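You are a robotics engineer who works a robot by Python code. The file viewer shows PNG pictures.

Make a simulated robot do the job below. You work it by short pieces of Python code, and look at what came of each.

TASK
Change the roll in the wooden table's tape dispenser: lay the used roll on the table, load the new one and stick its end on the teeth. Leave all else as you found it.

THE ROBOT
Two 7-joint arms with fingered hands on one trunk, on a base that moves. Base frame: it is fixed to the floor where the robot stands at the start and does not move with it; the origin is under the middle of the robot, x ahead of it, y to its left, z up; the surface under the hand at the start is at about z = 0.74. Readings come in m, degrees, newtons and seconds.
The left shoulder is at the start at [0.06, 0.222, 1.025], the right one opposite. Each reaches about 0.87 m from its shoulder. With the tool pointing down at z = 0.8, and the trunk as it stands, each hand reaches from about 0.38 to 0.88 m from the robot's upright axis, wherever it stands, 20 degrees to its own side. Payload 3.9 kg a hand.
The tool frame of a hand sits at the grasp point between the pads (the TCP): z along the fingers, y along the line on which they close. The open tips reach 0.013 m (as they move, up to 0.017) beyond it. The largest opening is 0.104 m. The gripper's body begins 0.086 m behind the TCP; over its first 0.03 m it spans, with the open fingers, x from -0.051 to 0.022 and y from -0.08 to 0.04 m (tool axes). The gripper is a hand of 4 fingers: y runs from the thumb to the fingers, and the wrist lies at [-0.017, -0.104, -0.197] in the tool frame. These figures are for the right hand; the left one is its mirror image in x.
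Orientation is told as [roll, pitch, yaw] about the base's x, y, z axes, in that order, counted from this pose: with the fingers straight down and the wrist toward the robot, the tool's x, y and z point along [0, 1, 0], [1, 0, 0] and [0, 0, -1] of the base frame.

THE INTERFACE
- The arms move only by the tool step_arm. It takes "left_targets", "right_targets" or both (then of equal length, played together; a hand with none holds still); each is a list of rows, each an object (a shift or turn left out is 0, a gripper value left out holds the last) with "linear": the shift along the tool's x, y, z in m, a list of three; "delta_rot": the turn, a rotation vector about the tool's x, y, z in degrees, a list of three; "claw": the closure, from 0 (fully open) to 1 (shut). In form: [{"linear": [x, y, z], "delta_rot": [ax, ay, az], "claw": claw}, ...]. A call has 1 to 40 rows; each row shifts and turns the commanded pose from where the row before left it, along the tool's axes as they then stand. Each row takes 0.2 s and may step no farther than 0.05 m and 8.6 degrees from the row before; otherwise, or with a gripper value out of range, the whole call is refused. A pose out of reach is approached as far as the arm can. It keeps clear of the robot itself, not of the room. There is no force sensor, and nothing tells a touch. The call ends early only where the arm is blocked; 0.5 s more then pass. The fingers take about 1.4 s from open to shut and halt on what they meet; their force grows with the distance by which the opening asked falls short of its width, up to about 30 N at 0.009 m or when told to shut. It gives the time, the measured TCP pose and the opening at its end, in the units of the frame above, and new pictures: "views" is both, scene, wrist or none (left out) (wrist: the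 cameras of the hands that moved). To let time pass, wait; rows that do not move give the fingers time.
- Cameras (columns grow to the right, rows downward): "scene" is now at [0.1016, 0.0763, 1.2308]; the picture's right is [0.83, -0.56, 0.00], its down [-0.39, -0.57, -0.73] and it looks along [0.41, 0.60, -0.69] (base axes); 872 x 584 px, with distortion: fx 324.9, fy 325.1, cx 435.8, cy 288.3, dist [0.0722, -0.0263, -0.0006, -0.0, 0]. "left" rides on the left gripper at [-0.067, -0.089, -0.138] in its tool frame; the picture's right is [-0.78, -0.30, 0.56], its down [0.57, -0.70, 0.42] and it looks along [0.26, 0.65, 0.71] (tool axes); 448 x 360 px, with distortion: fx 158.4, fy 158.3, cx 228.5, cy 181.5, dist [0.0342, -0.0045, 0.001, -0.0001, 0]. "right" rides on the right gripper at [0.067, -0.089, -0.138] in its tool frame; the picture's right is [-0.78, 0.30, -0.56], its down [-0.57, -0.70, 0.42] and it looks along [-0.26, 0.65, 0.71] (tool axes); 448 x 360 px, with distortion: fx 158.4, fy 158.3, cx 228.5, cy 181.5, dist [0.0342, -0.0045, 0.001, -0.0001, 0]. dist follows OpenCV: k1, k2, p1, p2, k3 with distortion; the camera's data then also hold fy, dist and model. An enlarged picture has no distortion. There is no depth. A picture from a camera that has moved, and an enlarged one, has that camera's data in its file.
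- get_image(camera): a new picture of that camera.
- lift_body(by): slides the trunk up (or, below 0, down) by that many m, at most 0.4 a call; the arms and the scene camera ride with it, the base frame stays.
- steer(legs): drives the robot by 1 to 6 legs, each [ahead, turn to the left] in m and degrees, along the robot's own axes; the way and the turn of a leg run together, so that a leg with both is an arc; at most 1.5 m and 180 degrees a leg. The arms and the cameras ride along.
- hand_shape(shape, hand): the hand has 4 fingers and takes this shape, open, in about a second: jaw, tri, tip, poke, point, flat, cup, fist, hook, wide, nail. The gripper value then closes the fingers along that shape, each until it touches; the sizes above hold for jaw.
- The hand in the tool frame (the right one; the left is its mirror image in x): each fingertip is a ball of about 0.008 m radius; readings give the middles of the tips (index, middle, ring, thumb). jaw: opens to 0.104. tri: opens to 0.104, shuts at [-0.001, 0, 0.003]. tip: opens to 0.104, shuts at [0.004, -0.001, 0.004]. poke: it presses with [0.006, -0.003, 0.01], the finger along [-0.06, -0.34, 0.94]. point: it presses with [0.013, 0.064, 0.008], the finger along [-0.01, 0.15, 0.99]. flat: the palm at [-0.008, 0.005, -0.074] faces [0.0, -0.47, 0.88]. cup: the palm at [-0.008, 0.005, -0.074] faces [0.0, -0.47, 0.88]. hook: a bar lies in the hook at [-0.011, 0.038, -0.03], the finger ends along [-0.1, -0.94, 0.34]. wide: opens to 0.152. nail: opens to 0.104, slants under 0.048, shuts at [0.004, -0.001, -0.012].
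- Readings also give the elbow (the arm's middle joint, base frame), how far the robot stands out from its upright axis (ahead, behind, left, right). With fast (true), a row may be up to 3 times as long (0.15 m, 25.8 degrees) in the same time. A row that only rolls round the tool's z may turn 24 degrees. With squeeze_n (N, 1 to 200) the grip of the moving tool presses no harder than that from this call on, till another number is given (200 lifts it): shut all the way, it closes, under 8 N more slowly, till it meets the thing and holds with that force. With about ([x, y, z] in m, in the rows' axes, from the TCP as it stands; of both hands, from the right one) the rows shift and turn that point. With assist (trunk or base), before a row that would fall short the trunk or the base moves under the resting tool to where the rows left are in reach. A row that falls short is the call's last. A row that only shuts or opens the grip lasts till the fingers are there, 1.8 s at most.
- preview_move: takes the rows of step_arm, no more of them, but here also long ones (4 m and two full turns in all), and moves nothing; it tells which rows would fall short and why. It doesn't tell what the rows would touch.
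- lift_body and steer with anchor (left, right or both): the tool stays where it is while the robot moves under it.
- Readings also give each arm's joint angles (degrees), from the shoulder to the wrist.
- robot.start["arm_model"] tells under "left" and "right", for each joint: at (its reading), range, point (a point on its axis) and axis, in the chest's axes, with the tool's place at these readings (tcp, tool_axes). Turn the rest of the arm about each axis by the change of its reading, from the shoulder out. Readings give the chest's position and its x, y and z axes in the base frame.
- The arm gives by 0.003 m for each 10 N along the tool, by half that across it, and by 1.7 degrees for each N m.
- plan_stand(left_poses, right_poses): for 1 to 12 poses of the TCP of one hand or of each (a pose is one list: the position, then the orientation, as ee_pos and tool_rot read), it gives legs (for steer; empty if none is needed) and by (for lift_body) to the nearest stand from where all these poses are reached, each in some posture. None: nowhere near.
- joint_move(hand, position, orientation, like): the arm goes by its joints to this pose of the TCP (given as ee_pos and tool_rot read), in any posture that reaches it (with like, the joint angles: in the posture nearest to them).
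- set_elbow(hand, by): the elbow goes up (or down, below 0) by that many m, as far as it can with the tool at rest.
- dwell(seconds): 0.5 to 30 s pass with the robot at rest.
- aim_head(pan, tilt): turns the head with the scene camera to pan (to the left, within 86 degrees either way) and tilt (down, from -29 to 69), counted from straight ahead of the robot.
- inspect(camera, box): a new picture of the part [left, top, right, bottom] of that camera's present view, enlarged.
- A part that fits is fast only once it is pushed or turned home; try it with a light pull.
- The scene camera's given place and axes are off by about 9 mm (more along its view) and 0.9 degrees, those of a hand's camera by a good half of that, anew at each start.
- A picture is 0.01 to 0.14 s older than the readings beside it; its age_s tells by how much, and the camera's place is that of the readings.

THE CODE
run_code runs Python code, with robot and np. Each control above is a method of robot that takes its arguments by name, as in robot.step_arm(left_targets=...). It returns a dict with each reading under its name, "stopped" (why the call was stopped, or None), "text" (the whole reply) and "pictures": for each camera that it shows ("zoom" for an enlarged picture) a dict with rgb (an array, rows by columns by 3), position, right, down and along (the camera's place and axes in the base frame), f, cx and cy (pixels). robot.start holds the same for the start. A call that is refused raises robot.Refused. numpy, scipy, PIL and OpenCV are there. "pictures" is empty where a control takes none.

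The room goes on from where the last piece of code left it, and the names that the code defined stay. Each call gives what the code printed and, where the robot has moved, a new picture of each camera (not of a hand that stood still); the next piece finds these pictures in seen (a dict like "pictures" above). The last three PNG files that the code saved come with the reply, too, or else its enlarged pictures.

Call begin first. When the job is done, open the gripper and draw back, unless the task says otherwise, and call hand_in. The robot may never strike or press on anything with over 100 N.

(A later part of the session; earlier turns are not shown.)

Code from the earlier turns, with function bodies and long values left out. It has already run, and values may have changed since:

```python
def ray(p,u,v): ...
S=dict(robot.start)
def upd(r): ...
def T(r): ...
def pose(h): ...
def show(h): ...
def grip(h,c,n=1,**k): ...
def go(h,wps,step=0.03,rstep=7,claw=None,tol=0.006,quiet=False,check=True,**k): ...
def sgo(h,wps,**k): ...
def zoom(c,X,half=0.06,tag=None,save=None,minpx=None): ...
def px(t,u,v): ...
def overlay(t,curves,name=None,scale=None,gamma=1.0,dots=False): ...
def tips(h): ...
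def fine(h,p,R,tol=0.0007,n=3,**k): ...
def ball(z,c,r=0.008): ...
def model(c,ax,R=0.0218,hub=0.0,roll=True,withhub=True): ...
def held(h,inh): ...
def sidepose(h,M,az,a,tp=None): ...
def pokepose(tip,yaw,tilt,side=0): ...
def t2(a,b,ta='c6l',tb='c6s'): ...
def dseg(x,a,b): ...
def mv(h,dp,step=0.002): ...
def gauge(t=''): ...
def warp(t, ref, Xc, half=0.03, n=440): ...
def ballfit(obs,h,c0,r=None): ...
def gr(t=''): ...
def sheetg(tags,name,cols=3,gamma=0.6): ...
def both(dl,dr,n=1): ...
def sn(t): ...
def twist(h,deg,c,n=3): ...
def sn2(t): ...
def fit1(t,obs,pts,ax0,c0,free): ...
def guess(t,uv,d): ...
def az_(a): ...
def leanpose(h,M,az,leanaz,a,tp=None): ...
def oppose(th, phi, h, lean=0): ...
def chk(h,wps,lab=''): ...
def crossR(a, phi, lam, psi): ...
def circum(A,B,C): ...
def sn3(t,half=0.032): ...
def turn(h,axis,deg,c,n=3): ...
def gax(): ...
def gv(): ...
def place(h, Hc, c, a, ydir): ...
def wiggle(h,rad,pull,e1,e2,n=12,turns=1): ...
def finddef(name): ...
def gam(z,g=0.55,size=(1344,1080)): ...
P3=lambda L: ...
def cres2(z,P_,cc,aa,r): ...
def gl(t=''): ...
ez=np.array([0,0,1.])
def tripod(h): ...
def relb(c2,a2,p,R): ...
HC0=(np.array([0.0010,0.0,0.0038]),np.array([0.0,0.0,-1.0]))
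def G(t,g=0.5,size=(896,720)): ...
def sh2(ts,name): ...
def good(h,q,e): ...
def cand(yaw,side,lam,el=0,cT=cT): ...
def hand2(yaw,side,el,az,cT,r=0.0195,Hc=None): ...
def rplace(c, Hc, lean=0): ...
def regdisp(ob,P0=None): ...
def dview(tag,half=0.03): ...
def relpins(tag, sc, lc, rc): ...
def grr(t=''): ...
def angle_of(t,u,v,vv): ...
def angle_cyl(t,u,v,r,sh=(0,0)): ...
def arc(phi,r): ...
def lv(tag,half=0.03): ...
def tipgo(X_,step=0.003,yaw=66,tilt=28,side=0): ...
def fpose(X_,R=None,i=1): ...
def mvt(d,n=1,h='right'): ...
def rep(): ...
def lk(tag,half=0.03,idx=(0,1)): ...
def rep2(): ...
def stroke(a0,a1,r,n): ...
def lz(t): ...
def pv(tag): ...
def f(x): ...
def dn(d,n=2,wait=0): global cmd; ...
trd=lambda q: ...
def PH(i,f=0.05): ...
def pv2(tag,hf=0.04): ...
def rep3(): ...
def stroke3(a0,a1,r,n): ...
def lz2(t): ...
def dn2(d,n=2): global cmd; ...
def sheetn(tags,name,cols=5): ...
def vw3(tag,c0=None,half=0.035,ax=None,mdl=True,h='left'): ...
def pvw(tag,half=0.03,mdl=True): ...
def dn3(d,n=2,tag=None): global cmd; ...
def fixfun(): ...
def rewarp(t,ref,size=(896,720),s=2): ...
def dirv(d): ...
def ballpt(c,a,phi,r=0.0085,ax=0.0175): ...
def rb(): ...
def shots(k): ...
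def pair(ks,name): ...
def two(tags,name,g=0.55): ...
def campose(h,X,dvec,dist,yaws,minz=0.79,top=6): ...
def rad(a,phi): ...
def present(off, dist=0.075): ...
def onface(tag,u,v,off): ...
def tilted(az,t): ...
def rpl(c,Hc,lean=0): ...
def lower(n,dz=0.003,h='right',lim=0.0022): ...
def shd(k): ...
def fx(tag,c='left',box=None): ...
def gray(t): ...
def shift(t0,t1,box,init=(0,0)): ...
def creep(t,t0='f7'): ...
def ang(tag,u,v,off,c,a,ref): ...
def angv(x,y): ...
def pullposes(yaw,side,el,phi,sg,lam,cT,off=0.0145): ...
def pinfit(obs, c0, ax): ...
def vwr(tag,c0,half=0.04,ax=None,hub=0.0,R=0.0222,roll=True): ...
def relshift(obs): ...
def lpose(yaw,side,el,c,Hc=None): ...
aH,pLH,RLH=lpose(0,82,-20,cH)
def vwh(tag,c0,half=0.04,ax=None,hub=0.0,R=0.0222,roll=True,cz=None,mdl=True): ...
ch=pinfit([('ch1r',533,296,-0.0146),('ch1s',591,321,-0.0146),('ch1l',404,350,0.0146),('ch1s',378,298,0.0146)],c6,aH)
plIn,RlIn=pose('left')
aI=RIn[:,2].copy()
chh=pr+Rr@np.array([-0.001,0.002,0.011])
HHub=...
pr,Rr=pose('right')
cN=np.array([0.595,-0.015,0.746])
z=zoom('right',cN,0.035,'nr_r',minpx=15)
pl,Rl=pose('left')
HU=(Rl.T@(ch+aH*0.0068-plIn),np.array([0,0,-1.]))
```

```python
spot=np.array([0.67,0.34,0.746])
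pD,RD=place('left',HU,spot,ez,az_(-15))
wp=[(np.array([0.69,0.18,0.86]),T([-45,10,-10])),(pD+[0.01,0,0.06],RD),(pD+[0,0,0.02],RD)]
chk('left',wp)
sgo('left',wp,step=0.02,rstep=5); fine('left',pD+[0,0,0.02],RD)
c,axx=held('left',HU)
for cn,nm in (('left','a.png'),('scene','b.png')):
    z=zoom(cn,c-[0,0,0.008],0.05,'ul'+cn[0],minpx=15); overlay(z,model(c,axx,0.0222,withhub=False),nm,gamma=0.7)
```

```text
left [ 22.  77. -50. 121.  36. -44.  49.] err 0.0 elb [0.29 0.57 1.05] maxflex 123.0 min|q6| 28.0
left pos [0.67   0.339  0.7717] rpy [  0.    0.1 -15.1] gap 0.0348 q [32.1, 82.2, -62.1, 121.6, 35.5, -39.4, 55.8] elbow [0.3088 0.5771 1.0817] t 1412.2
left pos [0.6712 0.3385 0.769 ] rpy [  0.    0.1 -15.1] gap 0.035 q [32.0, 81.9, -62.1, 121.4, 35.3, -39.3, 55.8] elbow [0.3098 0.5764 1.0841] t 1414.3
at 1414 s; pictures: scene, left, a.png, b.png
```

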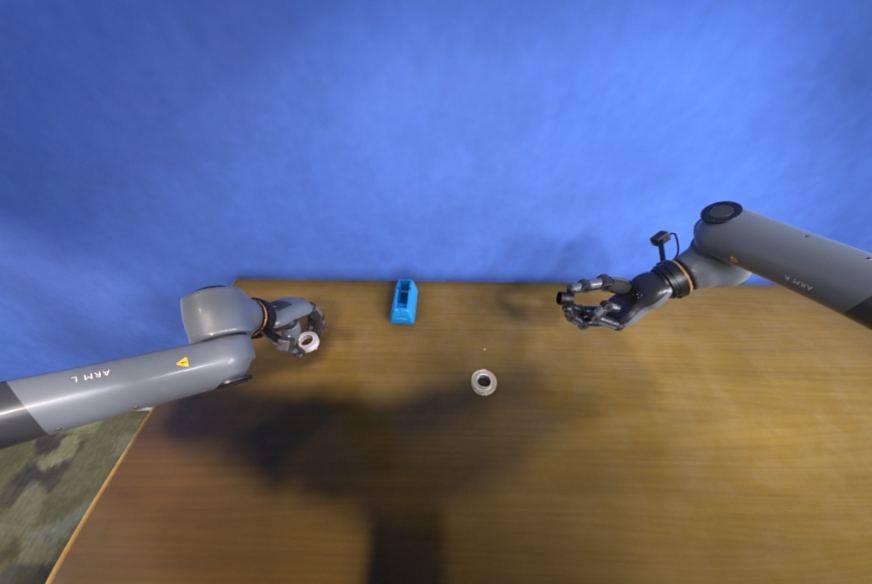

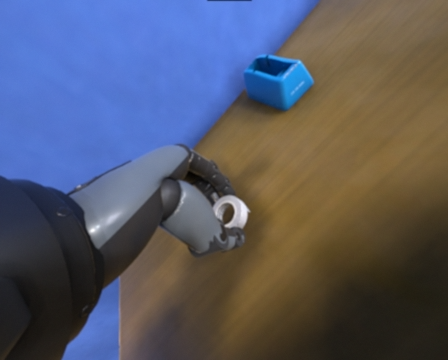

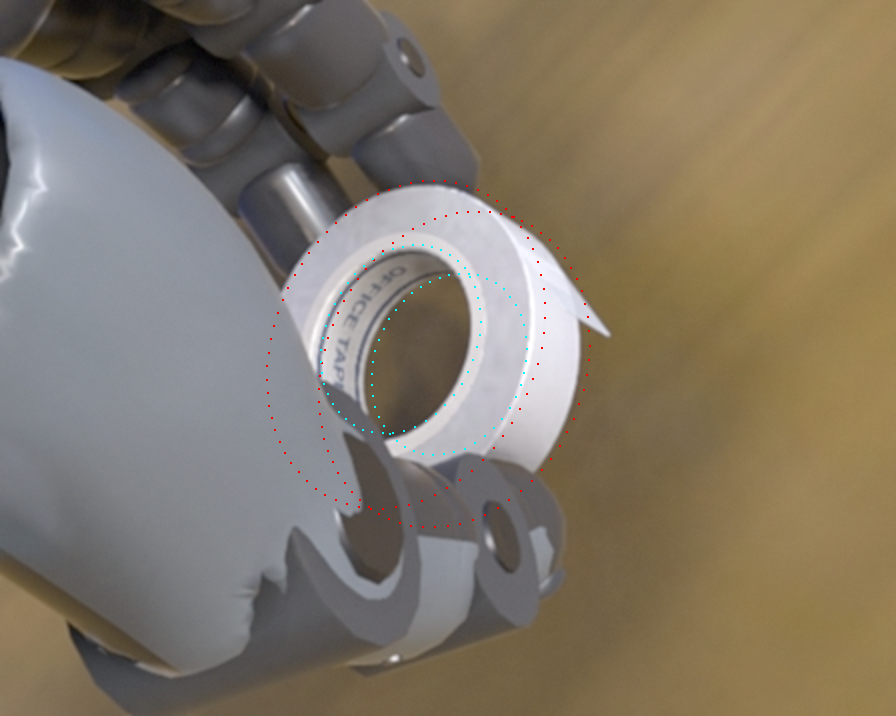

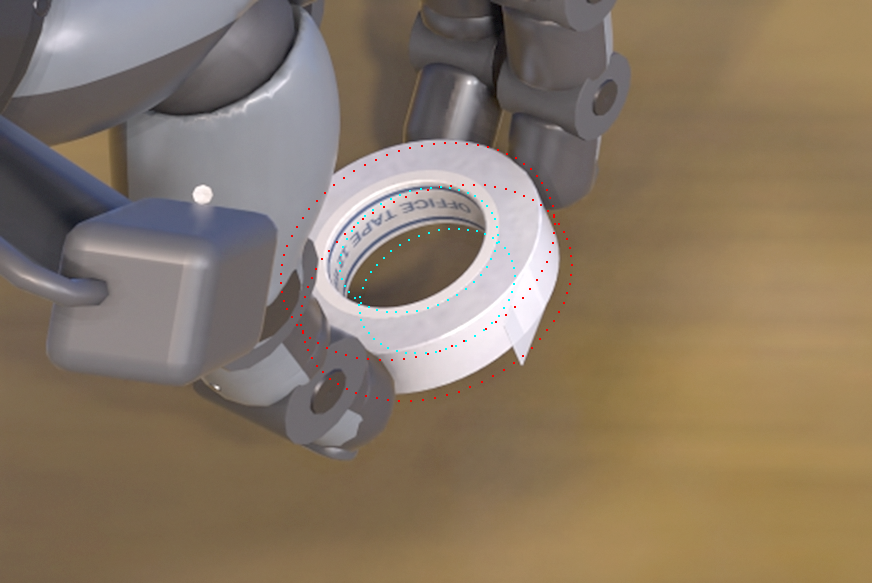

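```python
grip('left',1.0,1,squeeze_n=8)
mvt([0,0,-0.010],4,'left'); show('left')
lower(4,0.0015,'left',lim=0.0012); show('left'); print(np.array(S['left_fingertips'])[[0,1,3]])
c,axx=held('left',HU)
for cn,nm in (('left','a.png'),('scene','b.png')):
    z=zoom(cn,c,0.05,'ul'+cn[0],minpx=15); overlay(z,[],nm,gamma=0.7)
```

```text
left pos [0.6693 0.3384 0.76  ] rpy [ -0.1   0.1 -15.1] gap 0.0362 q [31.2, 80.7, -62.4, 120.2, 33.8, -38.8, 56.1] elbow [0.3053 0.576  1.0752] t 1416.3
z 0.7592 lag 0.7
z 0.7565 lag -0.5
z 0.7555 lag -0.0
z 0.7534 lag -0.6
left pos [0.669  0.3389 0.7534] rpy [  0.    0.1 -15.1] gap 0.0362 q [30.5, 80.1, -62.5, 119.6, 32.7, -38.5, 56.3] elbow [0.308  0.5749 1.0766] t 1418.7
[[-0.0086  0.0241  0.0038]
 [ 0.0116  0.0254  0.0048]
 [-0.0003 -0.0292  0.0026]]
at 1419 s; pictures: scene, left, a.png, b.png
```

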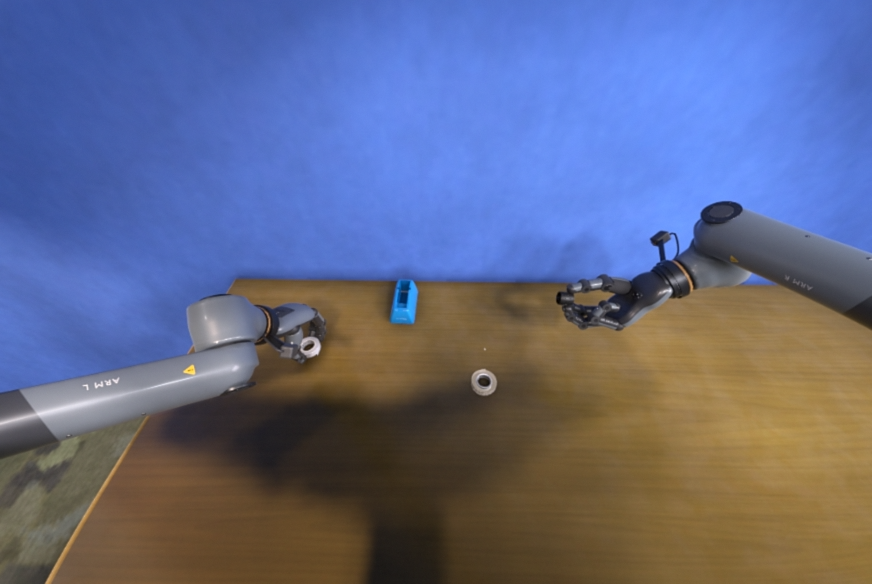

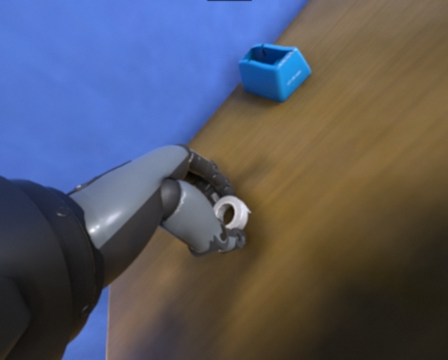

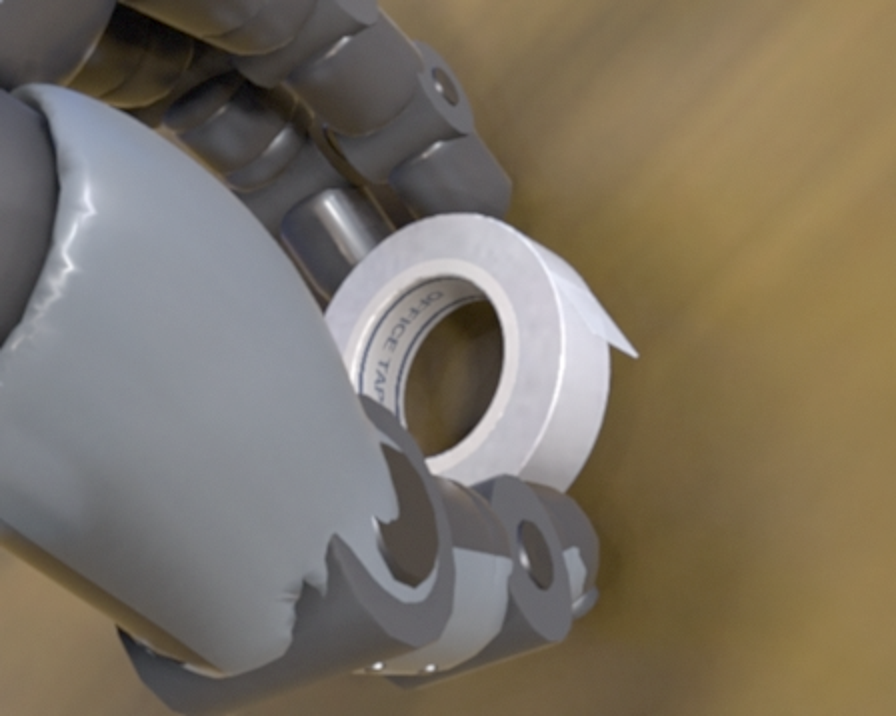

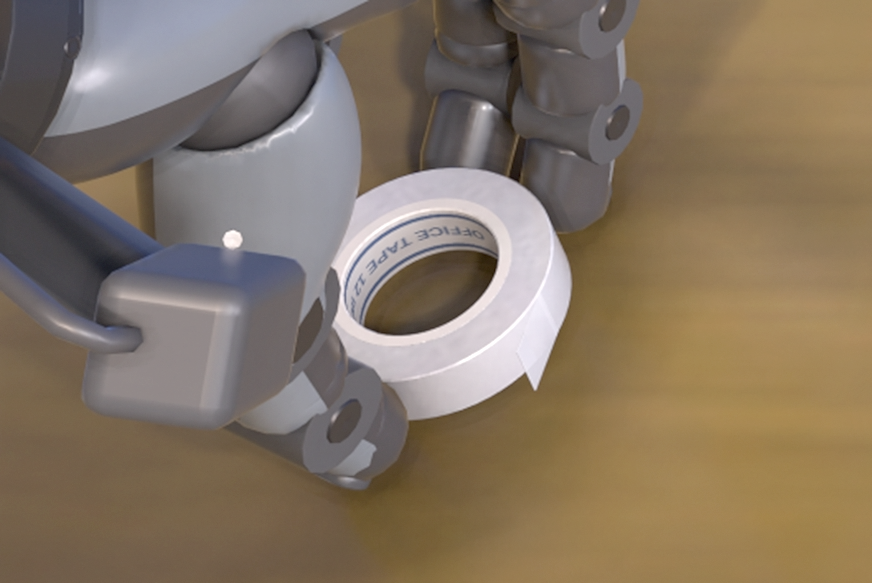

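```python
mvt([0,0,-0.0008],1,'left')
upd(robot.step_arm(left_targets=[{'claw':c_} for c_ in (0.66,0.63,0.60,0.57,0.54,0.50,0.45,0.40)])); upd(robot.dwell(seconds=0.5))
mvt([0,0,0.02],4,'left'); mvt([0,0,0.04],3,'left'); show('left')
for cn,nm in (('left','a.png'),('scene','b.png')):
    z=zoom(cn,spot,0.05,'ul'+cn[0],minpx=15); overlay(z,model(spot,ez,0.0222,withhub=False),nm,gamma=0.7)
```

```text
left pos [0.6703 0.3383 0.8132] rpy [  0.   -0.2 -14.7] gap 0.0624 q [34.2, 85.7, -59.8, 125.3, 40.5, -41.7, 54.9] elbow [0.304  0.5814 1.1116] t 1424.4
at 1424 s; pictures: scene, left, a.png, b.png
```

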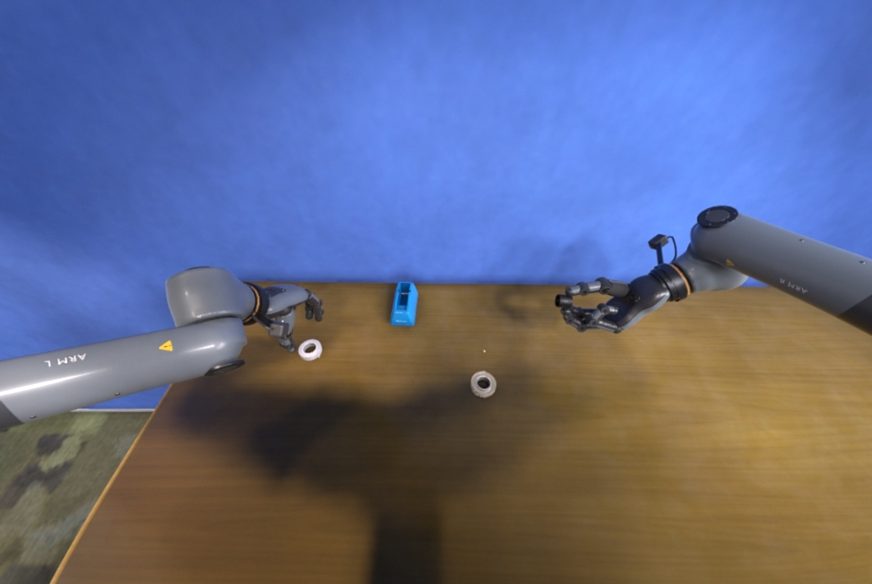

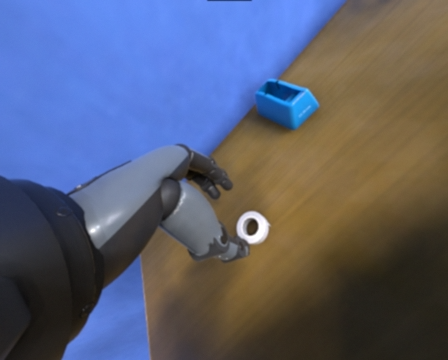

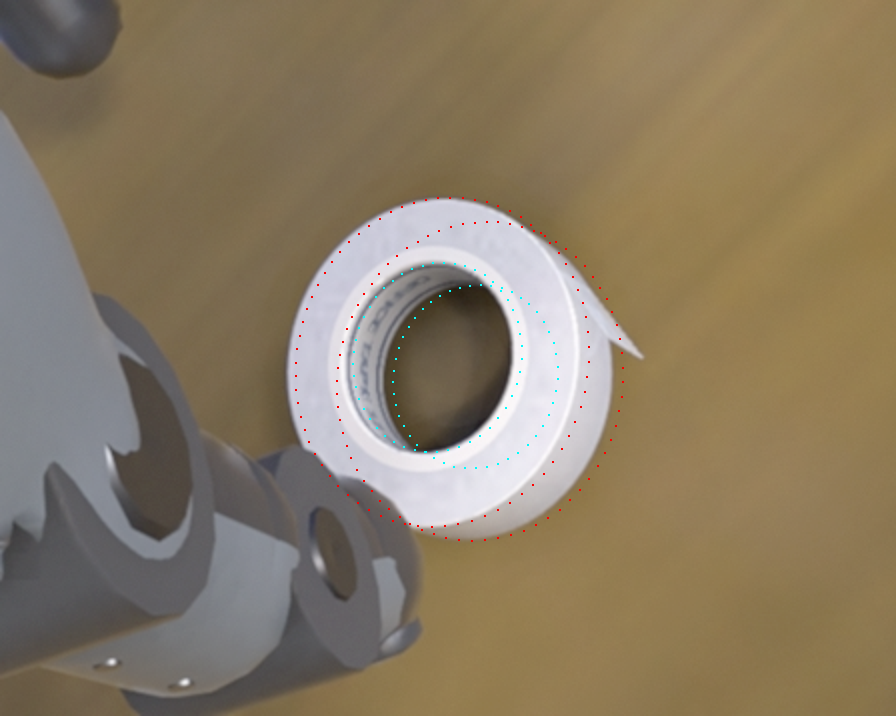

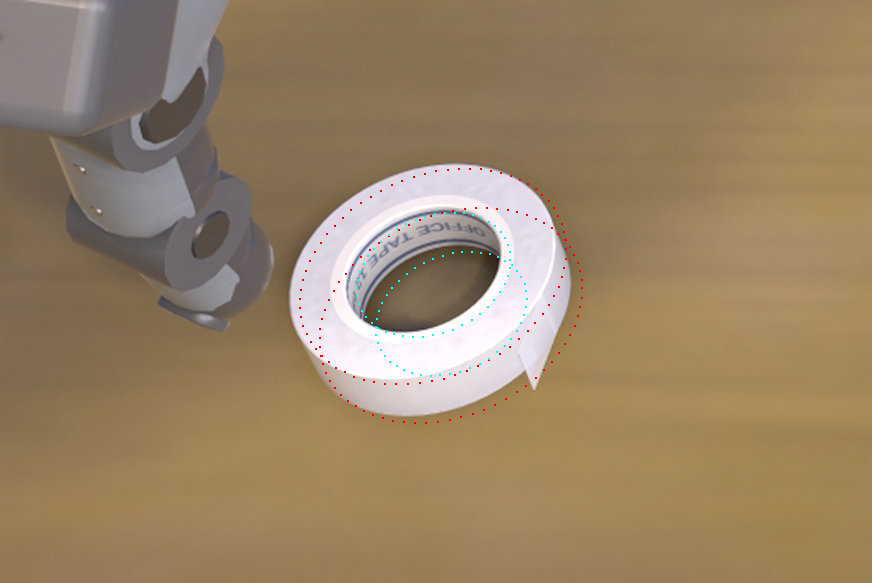

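```python
HN=(np.array([0.0008,0.001,0.0075]),np.array([0,0,-1.]))   # new roll's middle in the left tool when the nails stand on the table
grip('left',0.35,1)
pG,RG=place('left',HN,cN,ez,az_(-64))
wp=[(np.array([0.655,0.17,0.83]),T([0,0,-45])),(pG+[0,0,0.06],RG),(pG+[0,0,0.03],RG)]
chk('left',wp); sgo('left',wp,step=0.025,rstep=6); fine('left',pG+[0,0,0.03],RG)
def vwl(tag,c,half=0.05,R=0.0243,ax=ez,cams=('left','scene'),hub=None):
    for cn,nm in zip(cams,('a.png','b.png','c.png')):
        z=zoom(cn,c,half,tag+cn[0],minpx=15); tp=tips('left'); overlay(z,model(c,ax,R,withhub=hub is not None,hub=hub or 0)+[(ball(z,tp[i]),(255,255,0)) for i in (0,1,3)],nm,gamma=0.7)
vwl('ng1',cN)
```

```text
left [ 56.  38. -78. 115.  43. -50.  30.] err 0.0 elb [0.46 0.42 1.01] maxflex 127.0 min|q6| 43.0
left pos [ 0.5905 -0.0144  0.7834] rpy [ -0.1   0.  -64.1] gap 0.069 q [56.0, 38.6, -78.1, 115.3, 43.5, -50.9, 30.4] elbow [0.4571 0.4206 1.0091] t 1428.7
left pos [ 0.5936 -0.0148  0.7837] rpy [ -0.1  -0.1 -64.1] gap 0.069 q [56.3, 38.5, -77.9, 114.8, 44.1, -50.7, 30.0] elbow [0.4589 0.4203 1.0098] t 1429.4
at 1429 s; pictures: scene, left, a.png, b.png
```

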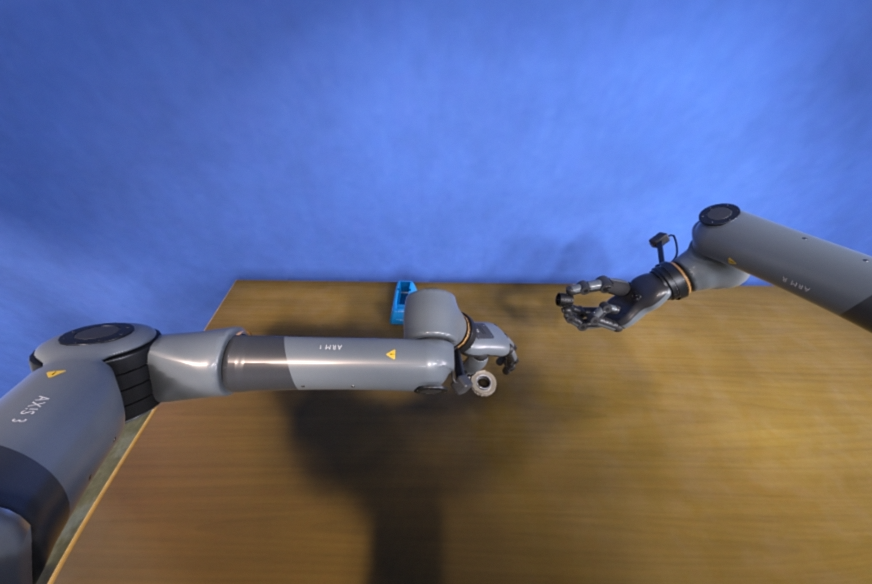

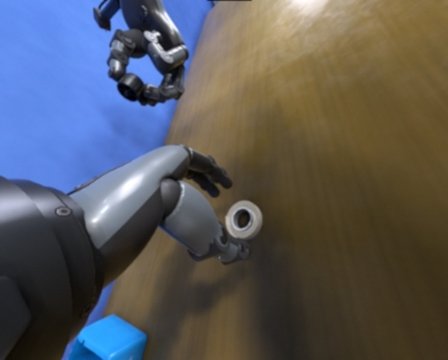

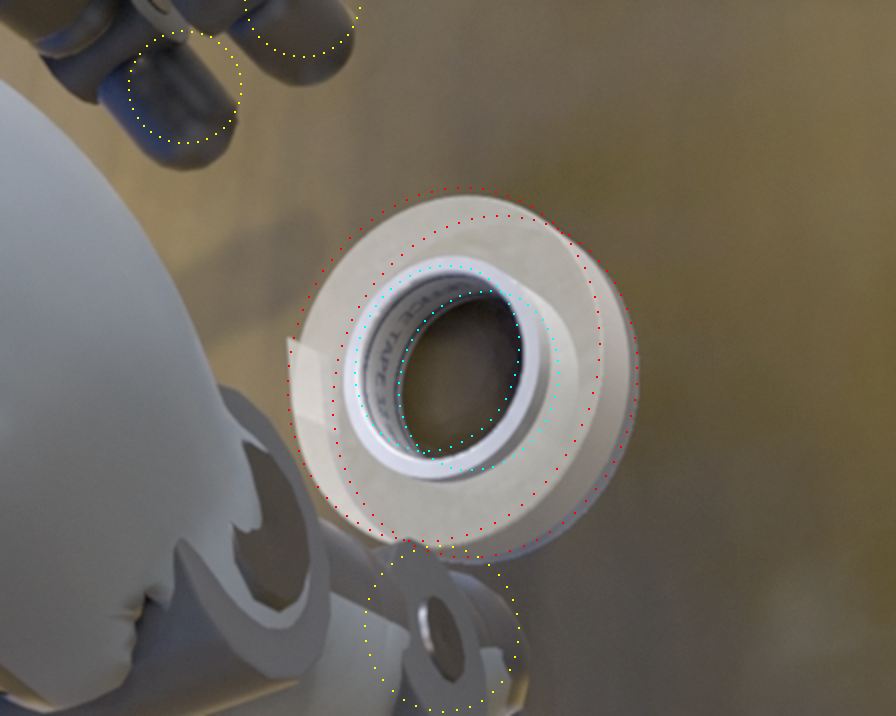

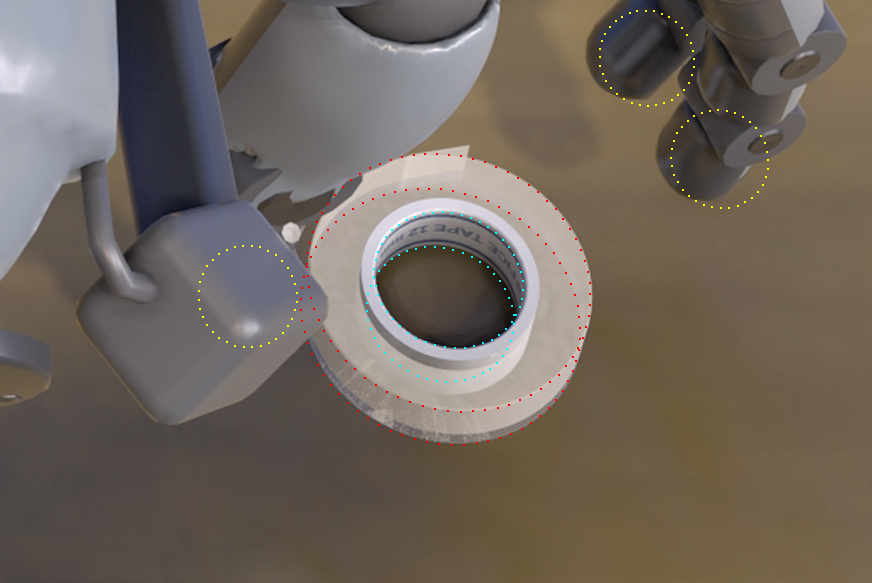

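```python
mvt([0,0,-0.024],6,'left'); show('left')
lower(3,0.002,'left',lim=0.0012); show('left')
grip('left',1.0,1,squeeze_n=9); upd(robot.dwell(seconds=0.7)); show('left'); print(np.array(S['left_fingertips'])[[0,1,3]])
vwl('ng2',cN)
```

```text
left pos [ 0.5958 -0.0136  0.759 ] rpy [ -0.1  -0.1 -64.1] gap 0.069 q [54.2, 37.3, -79.3, 112.0, 41.7, -48.5, 29.3] elbow [0.4543 0.417  0.9984] t 1430.9
z 0.7578 lag 0.8
z 0.7560 lag 1.0
z 0.7541 lag 1.1
left pos [ 0.5937 -0.0143  0.7541] rpy [ -0.1  -0.1 -64.1] gap 0.069 q [53.6, 36.9, -79.6, 111.5, 40.9, -48.1, 29.4] elbow [0.4525 0.4157 0.9958] t 1433.2
left pos [ 0.5937 -0.0131  0.7529] rpy [ -0.1  -0.1 -64.1] gap 0.0402 q [53.6, 36.8, -79.6, 111.4, 40.9, -48.1, 29.3] elbow [0.4525 0.4157 0.9958] t 1435.8
[[-0.0083  0.0256  0.0045]
 [ 0.0113  0.0258  0.0036]
 [-0.0004 -0.0326  0.0024]]
at 1436 s; pictures: scene, left, a.png, b.png
```

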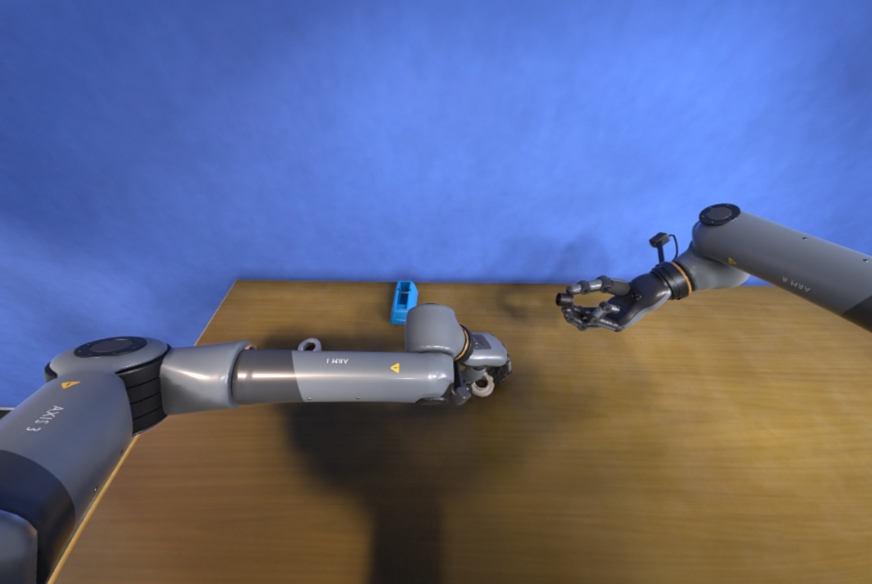

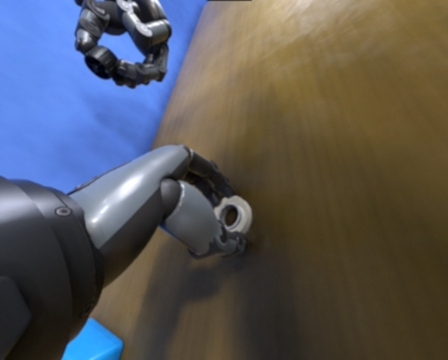

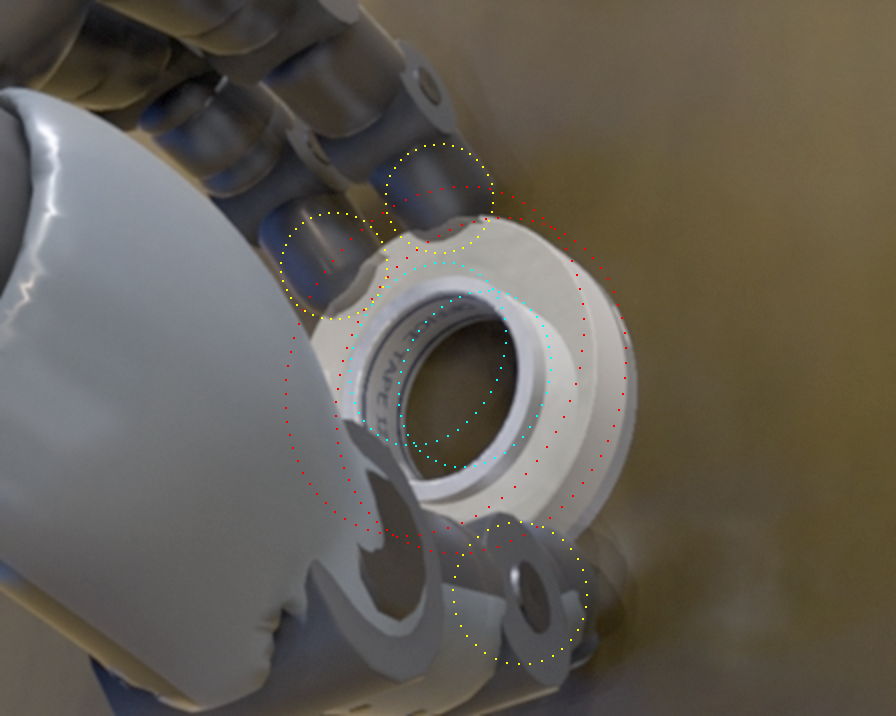

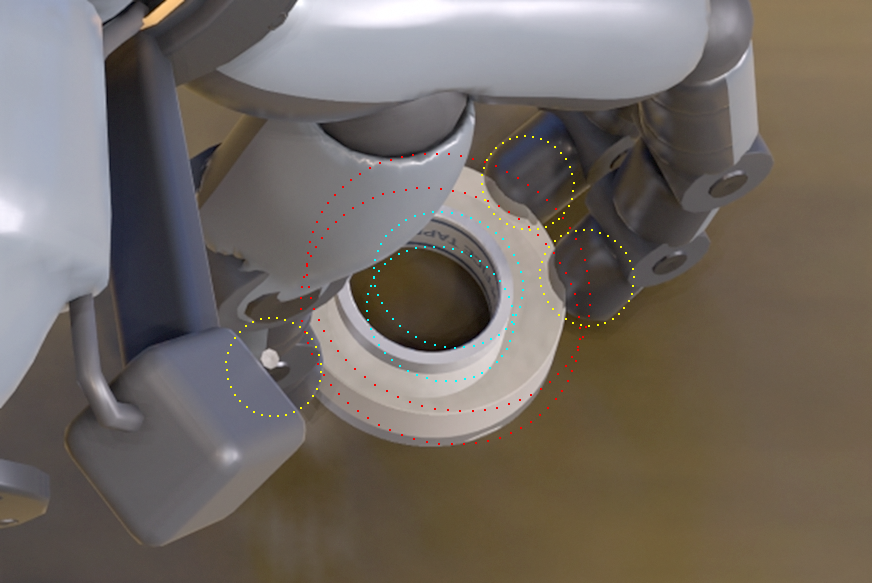

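```python
mvt([0,0,0.006],3,'left'); show('left')
pl,Rl=pose('left')
HN1=(np.array([0.001,-0.0015,0.0072]),np.array([0,0,-1.]))
for sp in ((0.595,-0.015),(0.62,0.06),(0.61,0.12)):
    for y1,y2 in ((-112,28),(-125,20),(-135,10)):
        p1,R1=place('left',HN1,np.array([*sp,0.752]),ez,az_(y1)); p2,R2=place('left',HN1,np.array([*sp,0.752]),ez,az_(y2))
        chk('left',[(p1,R1)],str((sp,y1))); chk('left',[(p2,R2)],str((sp,y2)))
```

```text
left pos [ 0.5941 -0.0138  0.7587] rpy [ -0.1  -0.1 -64.1] gap 0.0402 q [54.0, 37.2, -79.3, 112.1, 41.5, -48.6, 29.3] elbow [0.4548 0.4189 0.9996] t 1437.2
((0.595, -0.015), -112) left [ 62.  31. -73.  96.  93. -57. -45.] err 0.0 elb [0.48 0.38 1.02] maxflex 109.0 min|q6| 44.0
((0.595, -0.015), 28) left [  39.    5.  -72.   94.    2. -110.  105.] err 0.0 elb [0.4  0.28 0.9 ] maxflex 113.0 min|q6| 60.0
((0.595, -0.015), -125) left [ 64.  27. -72.  89. 101. -64. -61.] err 0.0 elb [0.49 0.36 1.03] maxflex 109.0 min|q6| 44.0
((0.595, -0.015), 20) left [  39.    9.  -73.   98.    3. -105.  100.] err 0.0 elb [0.41 0.3  0.9 ] maxflex 113.0 min|q6| 59.0
((0.595, -0.015), -135) left [ 67.  24. -73.  84. 105. -70. -72.] err 0.0 elb [0.5  0.34 1.03] maxflex 109.0 min|q6| 44.0
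((0.595, -0.015), 10) left [ 40.  13. -74. 102.   4. -99.  94.] err 0.0 elb [0.41 0.32 0.91] maxflex 113.0 min|q6| 60.0
((0.62, 0.06), -112) left [ 59.  41. -70.  98.  99. -59. -55.] err 0.0 elb [0.47 0.43 1.03] maxflex 111.0 min|q6| 43.0
((0.62, 0.06), 28) left [  38.   19.  -70.  105.    6. -106.  104.] err 0.0 elb [0.41 0.35 0.91] maxflex 114.0 min|q6| 59.0
((0.62, 0.06), -125) left [ 61.  36. -69.  91. 104. -68. -69.] err 0.0 elb [0.48 0.4  1.03] maxflex 110.0 min|q6| 43.0
((0.62, 0.06), 20) left [  39.   23.  -71.  108.    7. -101.   99.] err 0.0 elb [0.41 0.37 0.92] maxflex 115.0 min|q6| 58.0
((0.62, 0.06), -135) left [ 63.  33. -69.  87. 107. -75. -78.] err 0.0001 elb [0.49 0.39 1.03] maxflex 110.0 min|q6| 44.0
((0.62, 0.06), 10) left [ 38.  26. -71. 110.   7. -95.  91.] err 0.0 elb [0.41 0.39 0.92] maxflex 115.0 min|q6| 59.0
((0.61, 0.12), -112) left [ 55.  50. -68. 104. 101. -60. -59.] err 0.0 elb [0.44 0.47 1.04] maxflex 113.0 min|q6| 42.0
((0.61, 0.12), 28) left [  34.   30.  -69.  115.    6. -105.  102.] err 0.0 elb [0.39 0.41 0.92] maxflex 118.0 min|q6| 58.0
((0.61, 0.12), -125) left [ 57.  46. -67.  99. 106. -69. -72.] err 0.0 elb [0.45 0.45 1.04] maxflex 113.0 min|q6| 42.0
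((0.61, 0.12), 20) left [ 34.  34. -69. 117.   6. -99.  97.] err 0.0 elb [0.39 0.42 0.92] maxflex 119.0 min|q6| 57.0
((0.61, 0.12), -135) left [ 59.  43. -67.  95. 107. -76. -81.] err 0.0 elb [0.46 0.44 1.04] maxflex 112.0 min|q6| 43.0
((0.61, 0.12), 10) left [ 34.  38. -69. 120.   7. -92.  90.] err 0.0 elb [0.38 0.44 0.93] maxflex 120.0 min|q6| 58.0
at 1437 s; pictures: scene, left
```

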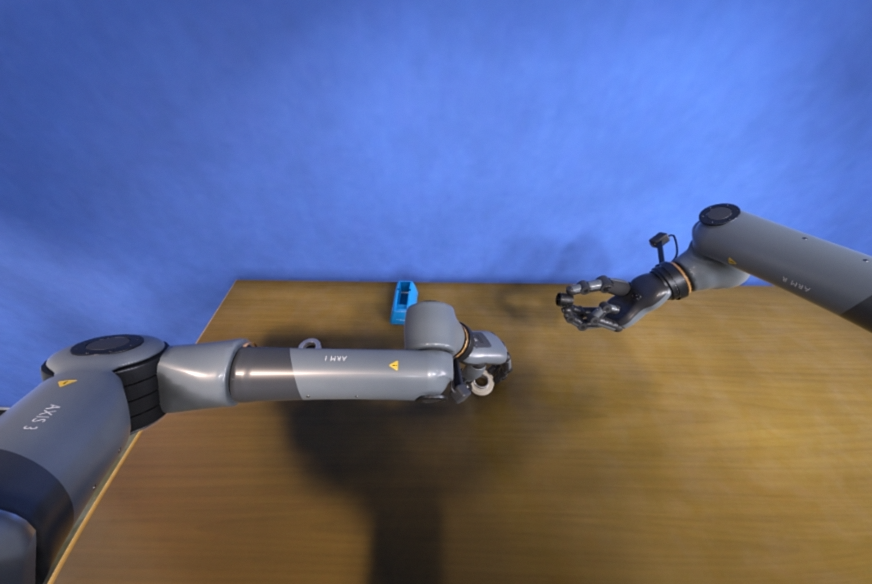

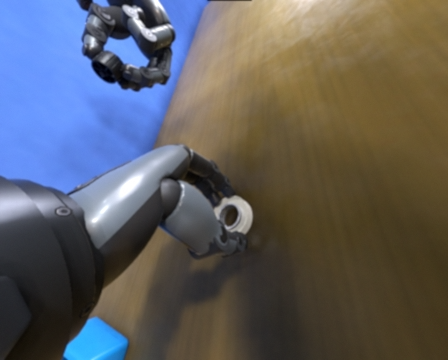

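```python
cN2=np.array([0.61,0.04,0.746])
p1,R1=place('left',HN1,cN2,ez,az_(-140))
sgo('left',[(p1+[0,0,0.012],R1)],step=0.01,rstep=5); fine('left',p1+[0,0,0.008],R1)
mvt([0,0,-0.004],2,'left'); lower(2,0.002,'left',lim=0.0015); show('left')
upd(robot.step_arm(left_targets=[{'claw':c_} for c_ in (0.62,0.58,0.54,0.50,0.45,0.40,0.35)])); upd(robot.dwell(seconds=0.5))
mvt([0,0,0.02],4,'left'); mvt([0,0,0.015],2,'left'); show('left')
vwl('ng3',cN2)
```

```text
left pos [0.6083 0.038  0.7641] rpy [   0.     0.3 -139.9] gap 0.0403 q [67.8, 30.4, -73.6, 85.3, 110.5, -73.7, -80.6] elbow [0.4962 0.3703 1.0522] t 1440.9
left pos [0.6072 0.0391 0.7614] rpy [   0.2   -0.3 -139.6] gap 0.0394 q [67.1, 30.5, -73.5, 85.2, 110.4, -73.4, -81.1] elbow [0.4948 0.3702 1.0469] t 1442.8
z 0.7552 lag -0.3
z 0.7529 lag -0.6
left pos [0.6059 0.0394 0.7529] rpy [   0.2   -0.3 -139.6] gap 0.0394 q [66.5, 30.0, -73.8, 84.5, 110.0, -73.2, -81.6] elbow [0.4938 0.3688 1.0464] t 1444.8
left pos [0.6073 0.0409 0.7877] rpy [   0.3   -0.2 -139.6] gap 0.0681 q [68.2, 32.5, -71.5, 88.3, 111.3, -75.1, -78.6] elbow [0.4941 0.3765 1.0573] t 1449.7
at 1450 s; pictures: scene, left, a.png, b.png
```

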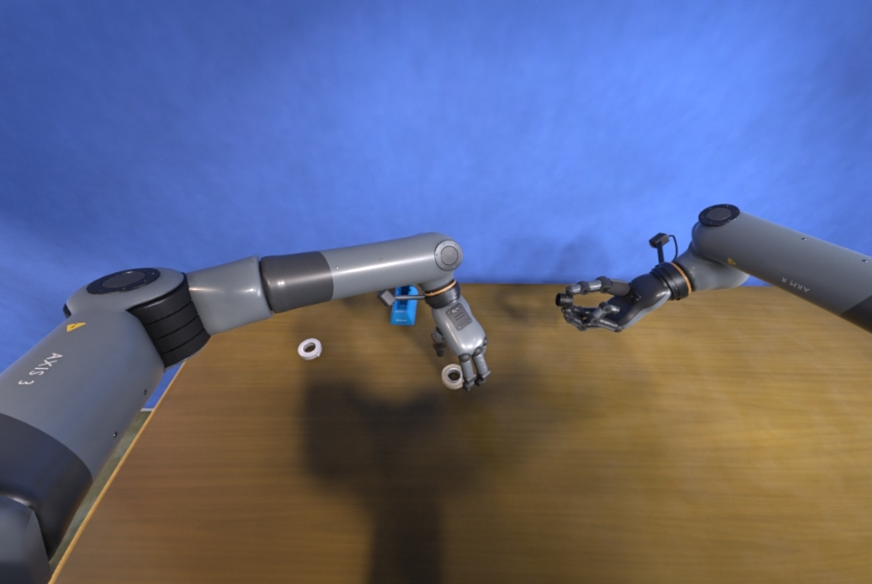

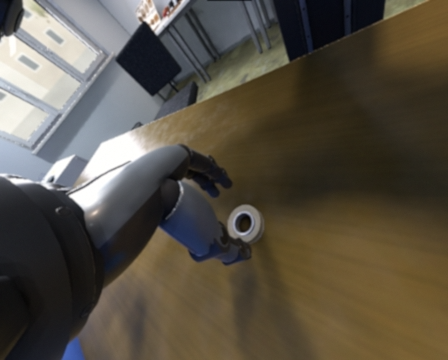

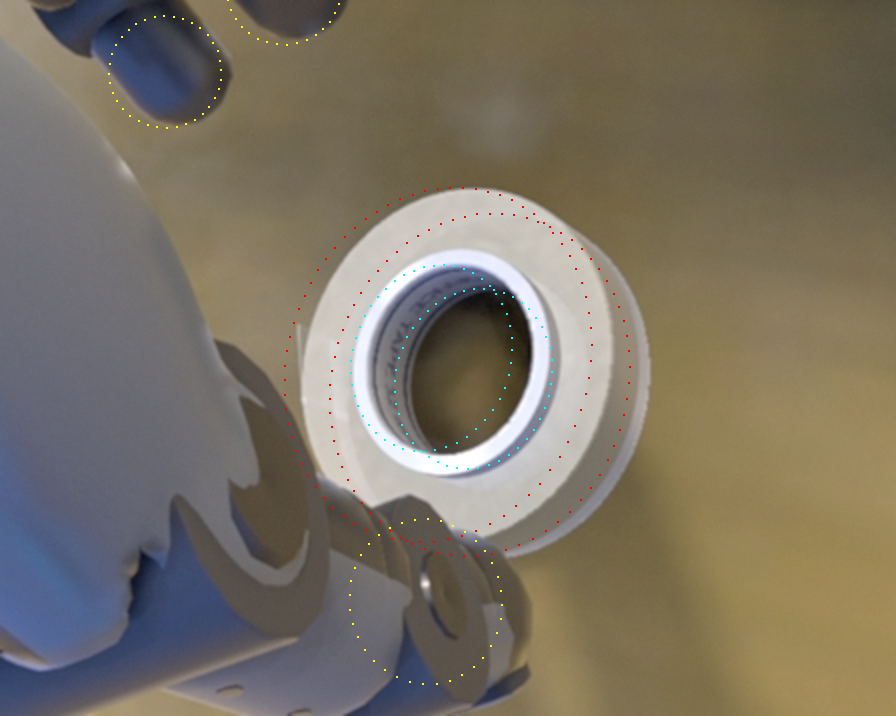

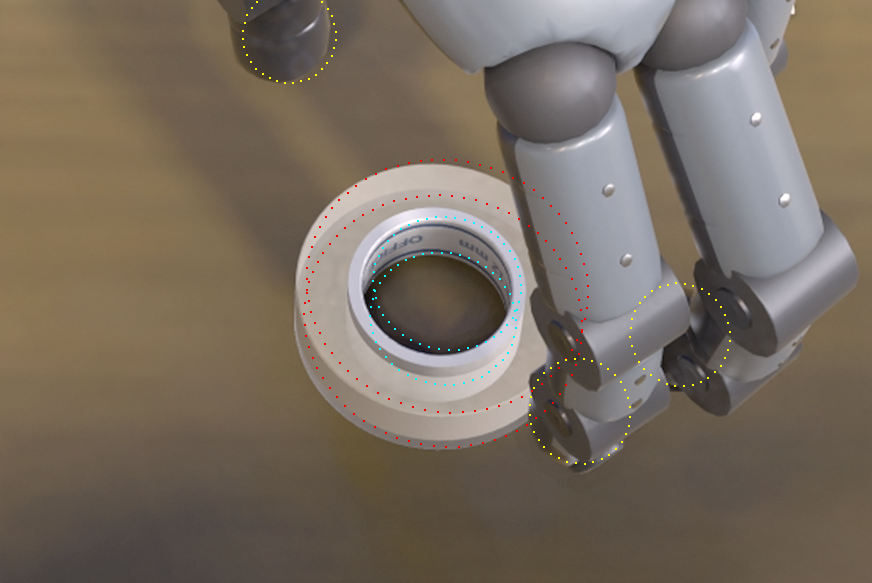

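```python
cN3=cN2+[-0.001,0.002,0]
HN=(np.array([0.001,-0.001,0.0075]),np.array([0,0,-1.]))
pG,RG=place('left',HN,cN3,ez,az_(15))
wp=[(pG+[0,0,0.035],T([0,0,-90])),(pG+[0,0,0.035],T([0,0,-30])),(pG+[0,0,0.03],RG)]
chk('left',wp); sgo('left',wp,step=0.02,rstep=7); fine('left',pG+[0,0,0.025],RG)
vwl('ng4',cN3)
```

```text
left [  37.   20.  -69.  110.    4. -103.   92.] err 0.0 elb [0.4  0.36 0.91] maxflex 120.0 min|q6| 47.0
left pos [0.6086 0.0417 0.7839] rpy [ 0.  -0.3 15.2] gap 0.0681 q [45.3, 24.5, -74.9, 112.1, 12.4, -102.3, 100.5] elbow [0.4323 0.3699 0.9421] t 1454.9
left pos [0.6095 0.0421 0.7784] rpy [ 0.1 -0.2 15.2] gap 0.0681 q [45.0, 24.6, -75.1, 111.5, 12.1, -101.6, 100.4] elbow [0.4343 0.371  0.9385] t 1456.4
at 1456 s; pictures: scene, left, a.png, b.png
```

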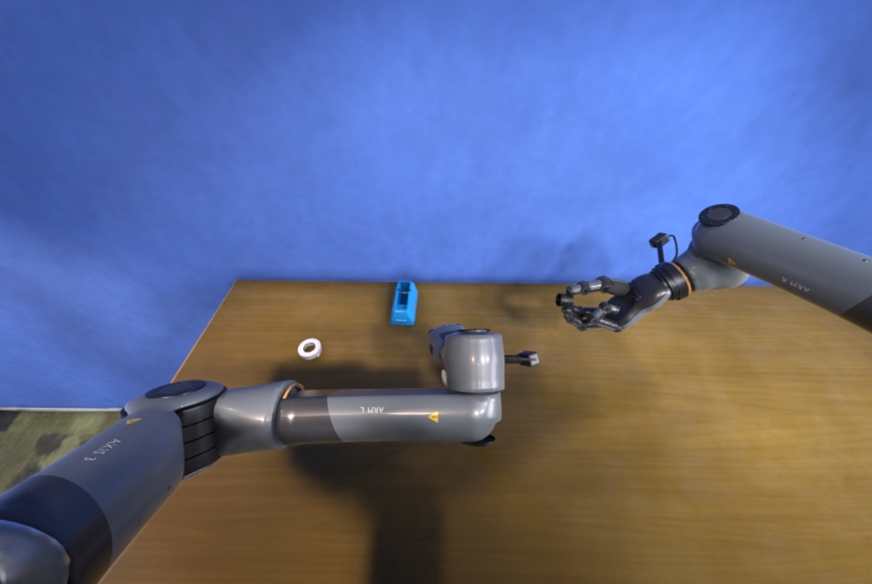

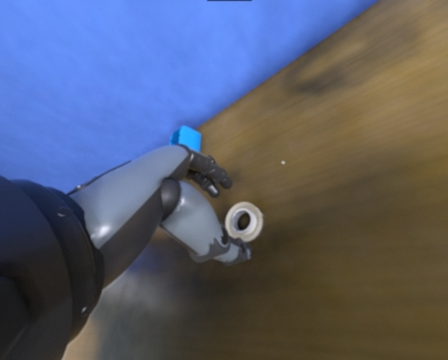

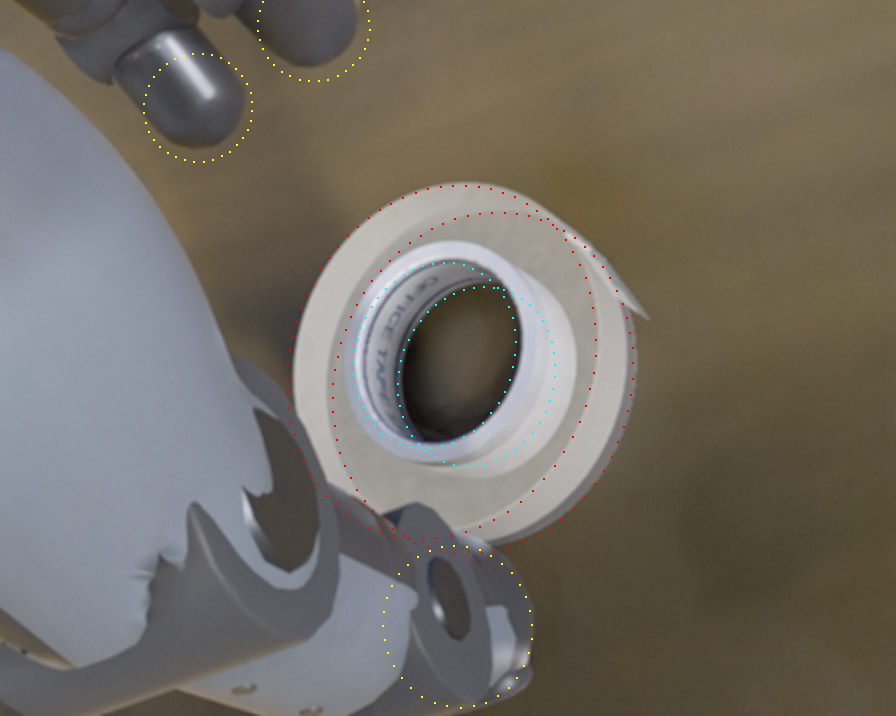

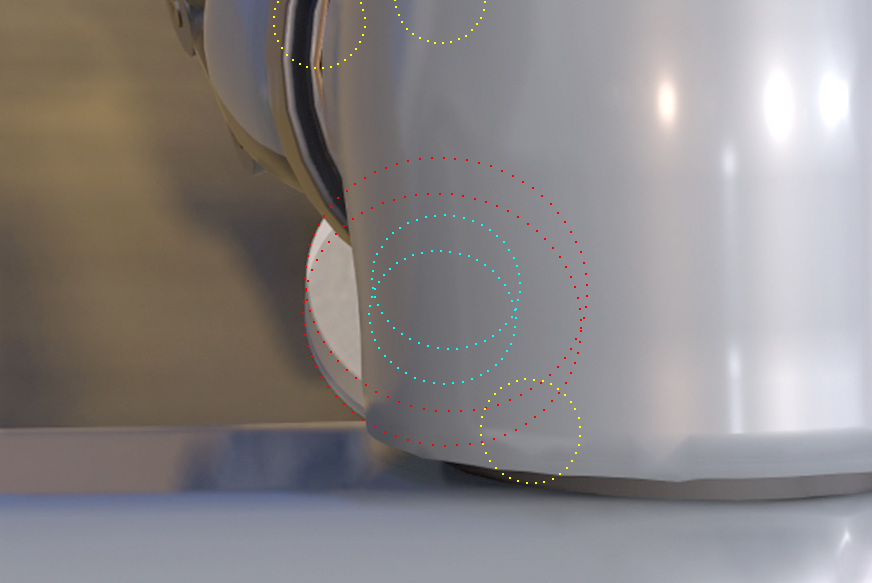

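```python
mvt([0,0,-0.02],5,'left'); show('left')
lower(4,0.0015,'left',lim=0.0014); show('left')
grip('left',1.0,1,squeeze_n=10); upd(robot.dwell(seconds=0.7)); show('left'); print(np.array(S['left_fingertips'])[[0,1,3]])
zg=pose('left')[0][2]
mvt([0,0,0.008],4,'left'); grip('left',1.0,1,squeeze_n=14); upd(robot.dwell(seconds=0.5)); print(np.array(S['left_fingertips'])[[0,1,3]])
HN2=(np.array([0.001,-0.001,zg-0.746]),np.array([0,0,-1.])); c,axx=held('left',HN2); vwl('ng5',c,ax=axx,cams=('left','right'))
```

```text
left pos [0.6111 0.0425 0.7589] rpy [ 0.2  0.2 15.3] gap 0.0681 q [44.8, 24.5, -77.0, 109.4, 12.0, -99.1, 101.7] elbow [0.4329 0.3717 0.9381] t 1457.8
z 0.7585 lag 1.1
z 0.7555 lag -0.4
z 0.7553 lag 0.9
z 0.7538 lag 0.9
left pos [0.6105 0.0408 0.7538] rpy [ 0.2  0.2 15.1] gap 0.0681 q [44.5, 24.3, -77.4, 108.6, 11.6, -98.5, 101.8] elbow [0.4313 0.3691 0.936 ] t 1460.2
left pos [0.6105 0.0407 0.7537] rpy [ 0.3  0.2 15.1] gap 0.0399 q [44.5, 24.3, -77.4, 108.6, 11.6, -98.5, 101.8] elbow [0.4301 0.3713 0.9354] t 1462.8
[[-0.0091  0.0274  0.0039]
 [ 0.011   0.026   0.004 ]
 [-0.0003 -0.0324  0.0037]]
[[-0.0089  0.0273  0.0044]
 [ 0.011   0.026   0.004 ]
 [-0.0003 -0.0324  0.0037]]
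at 1465 s; pictures: scene, left, a.png, b.png
```

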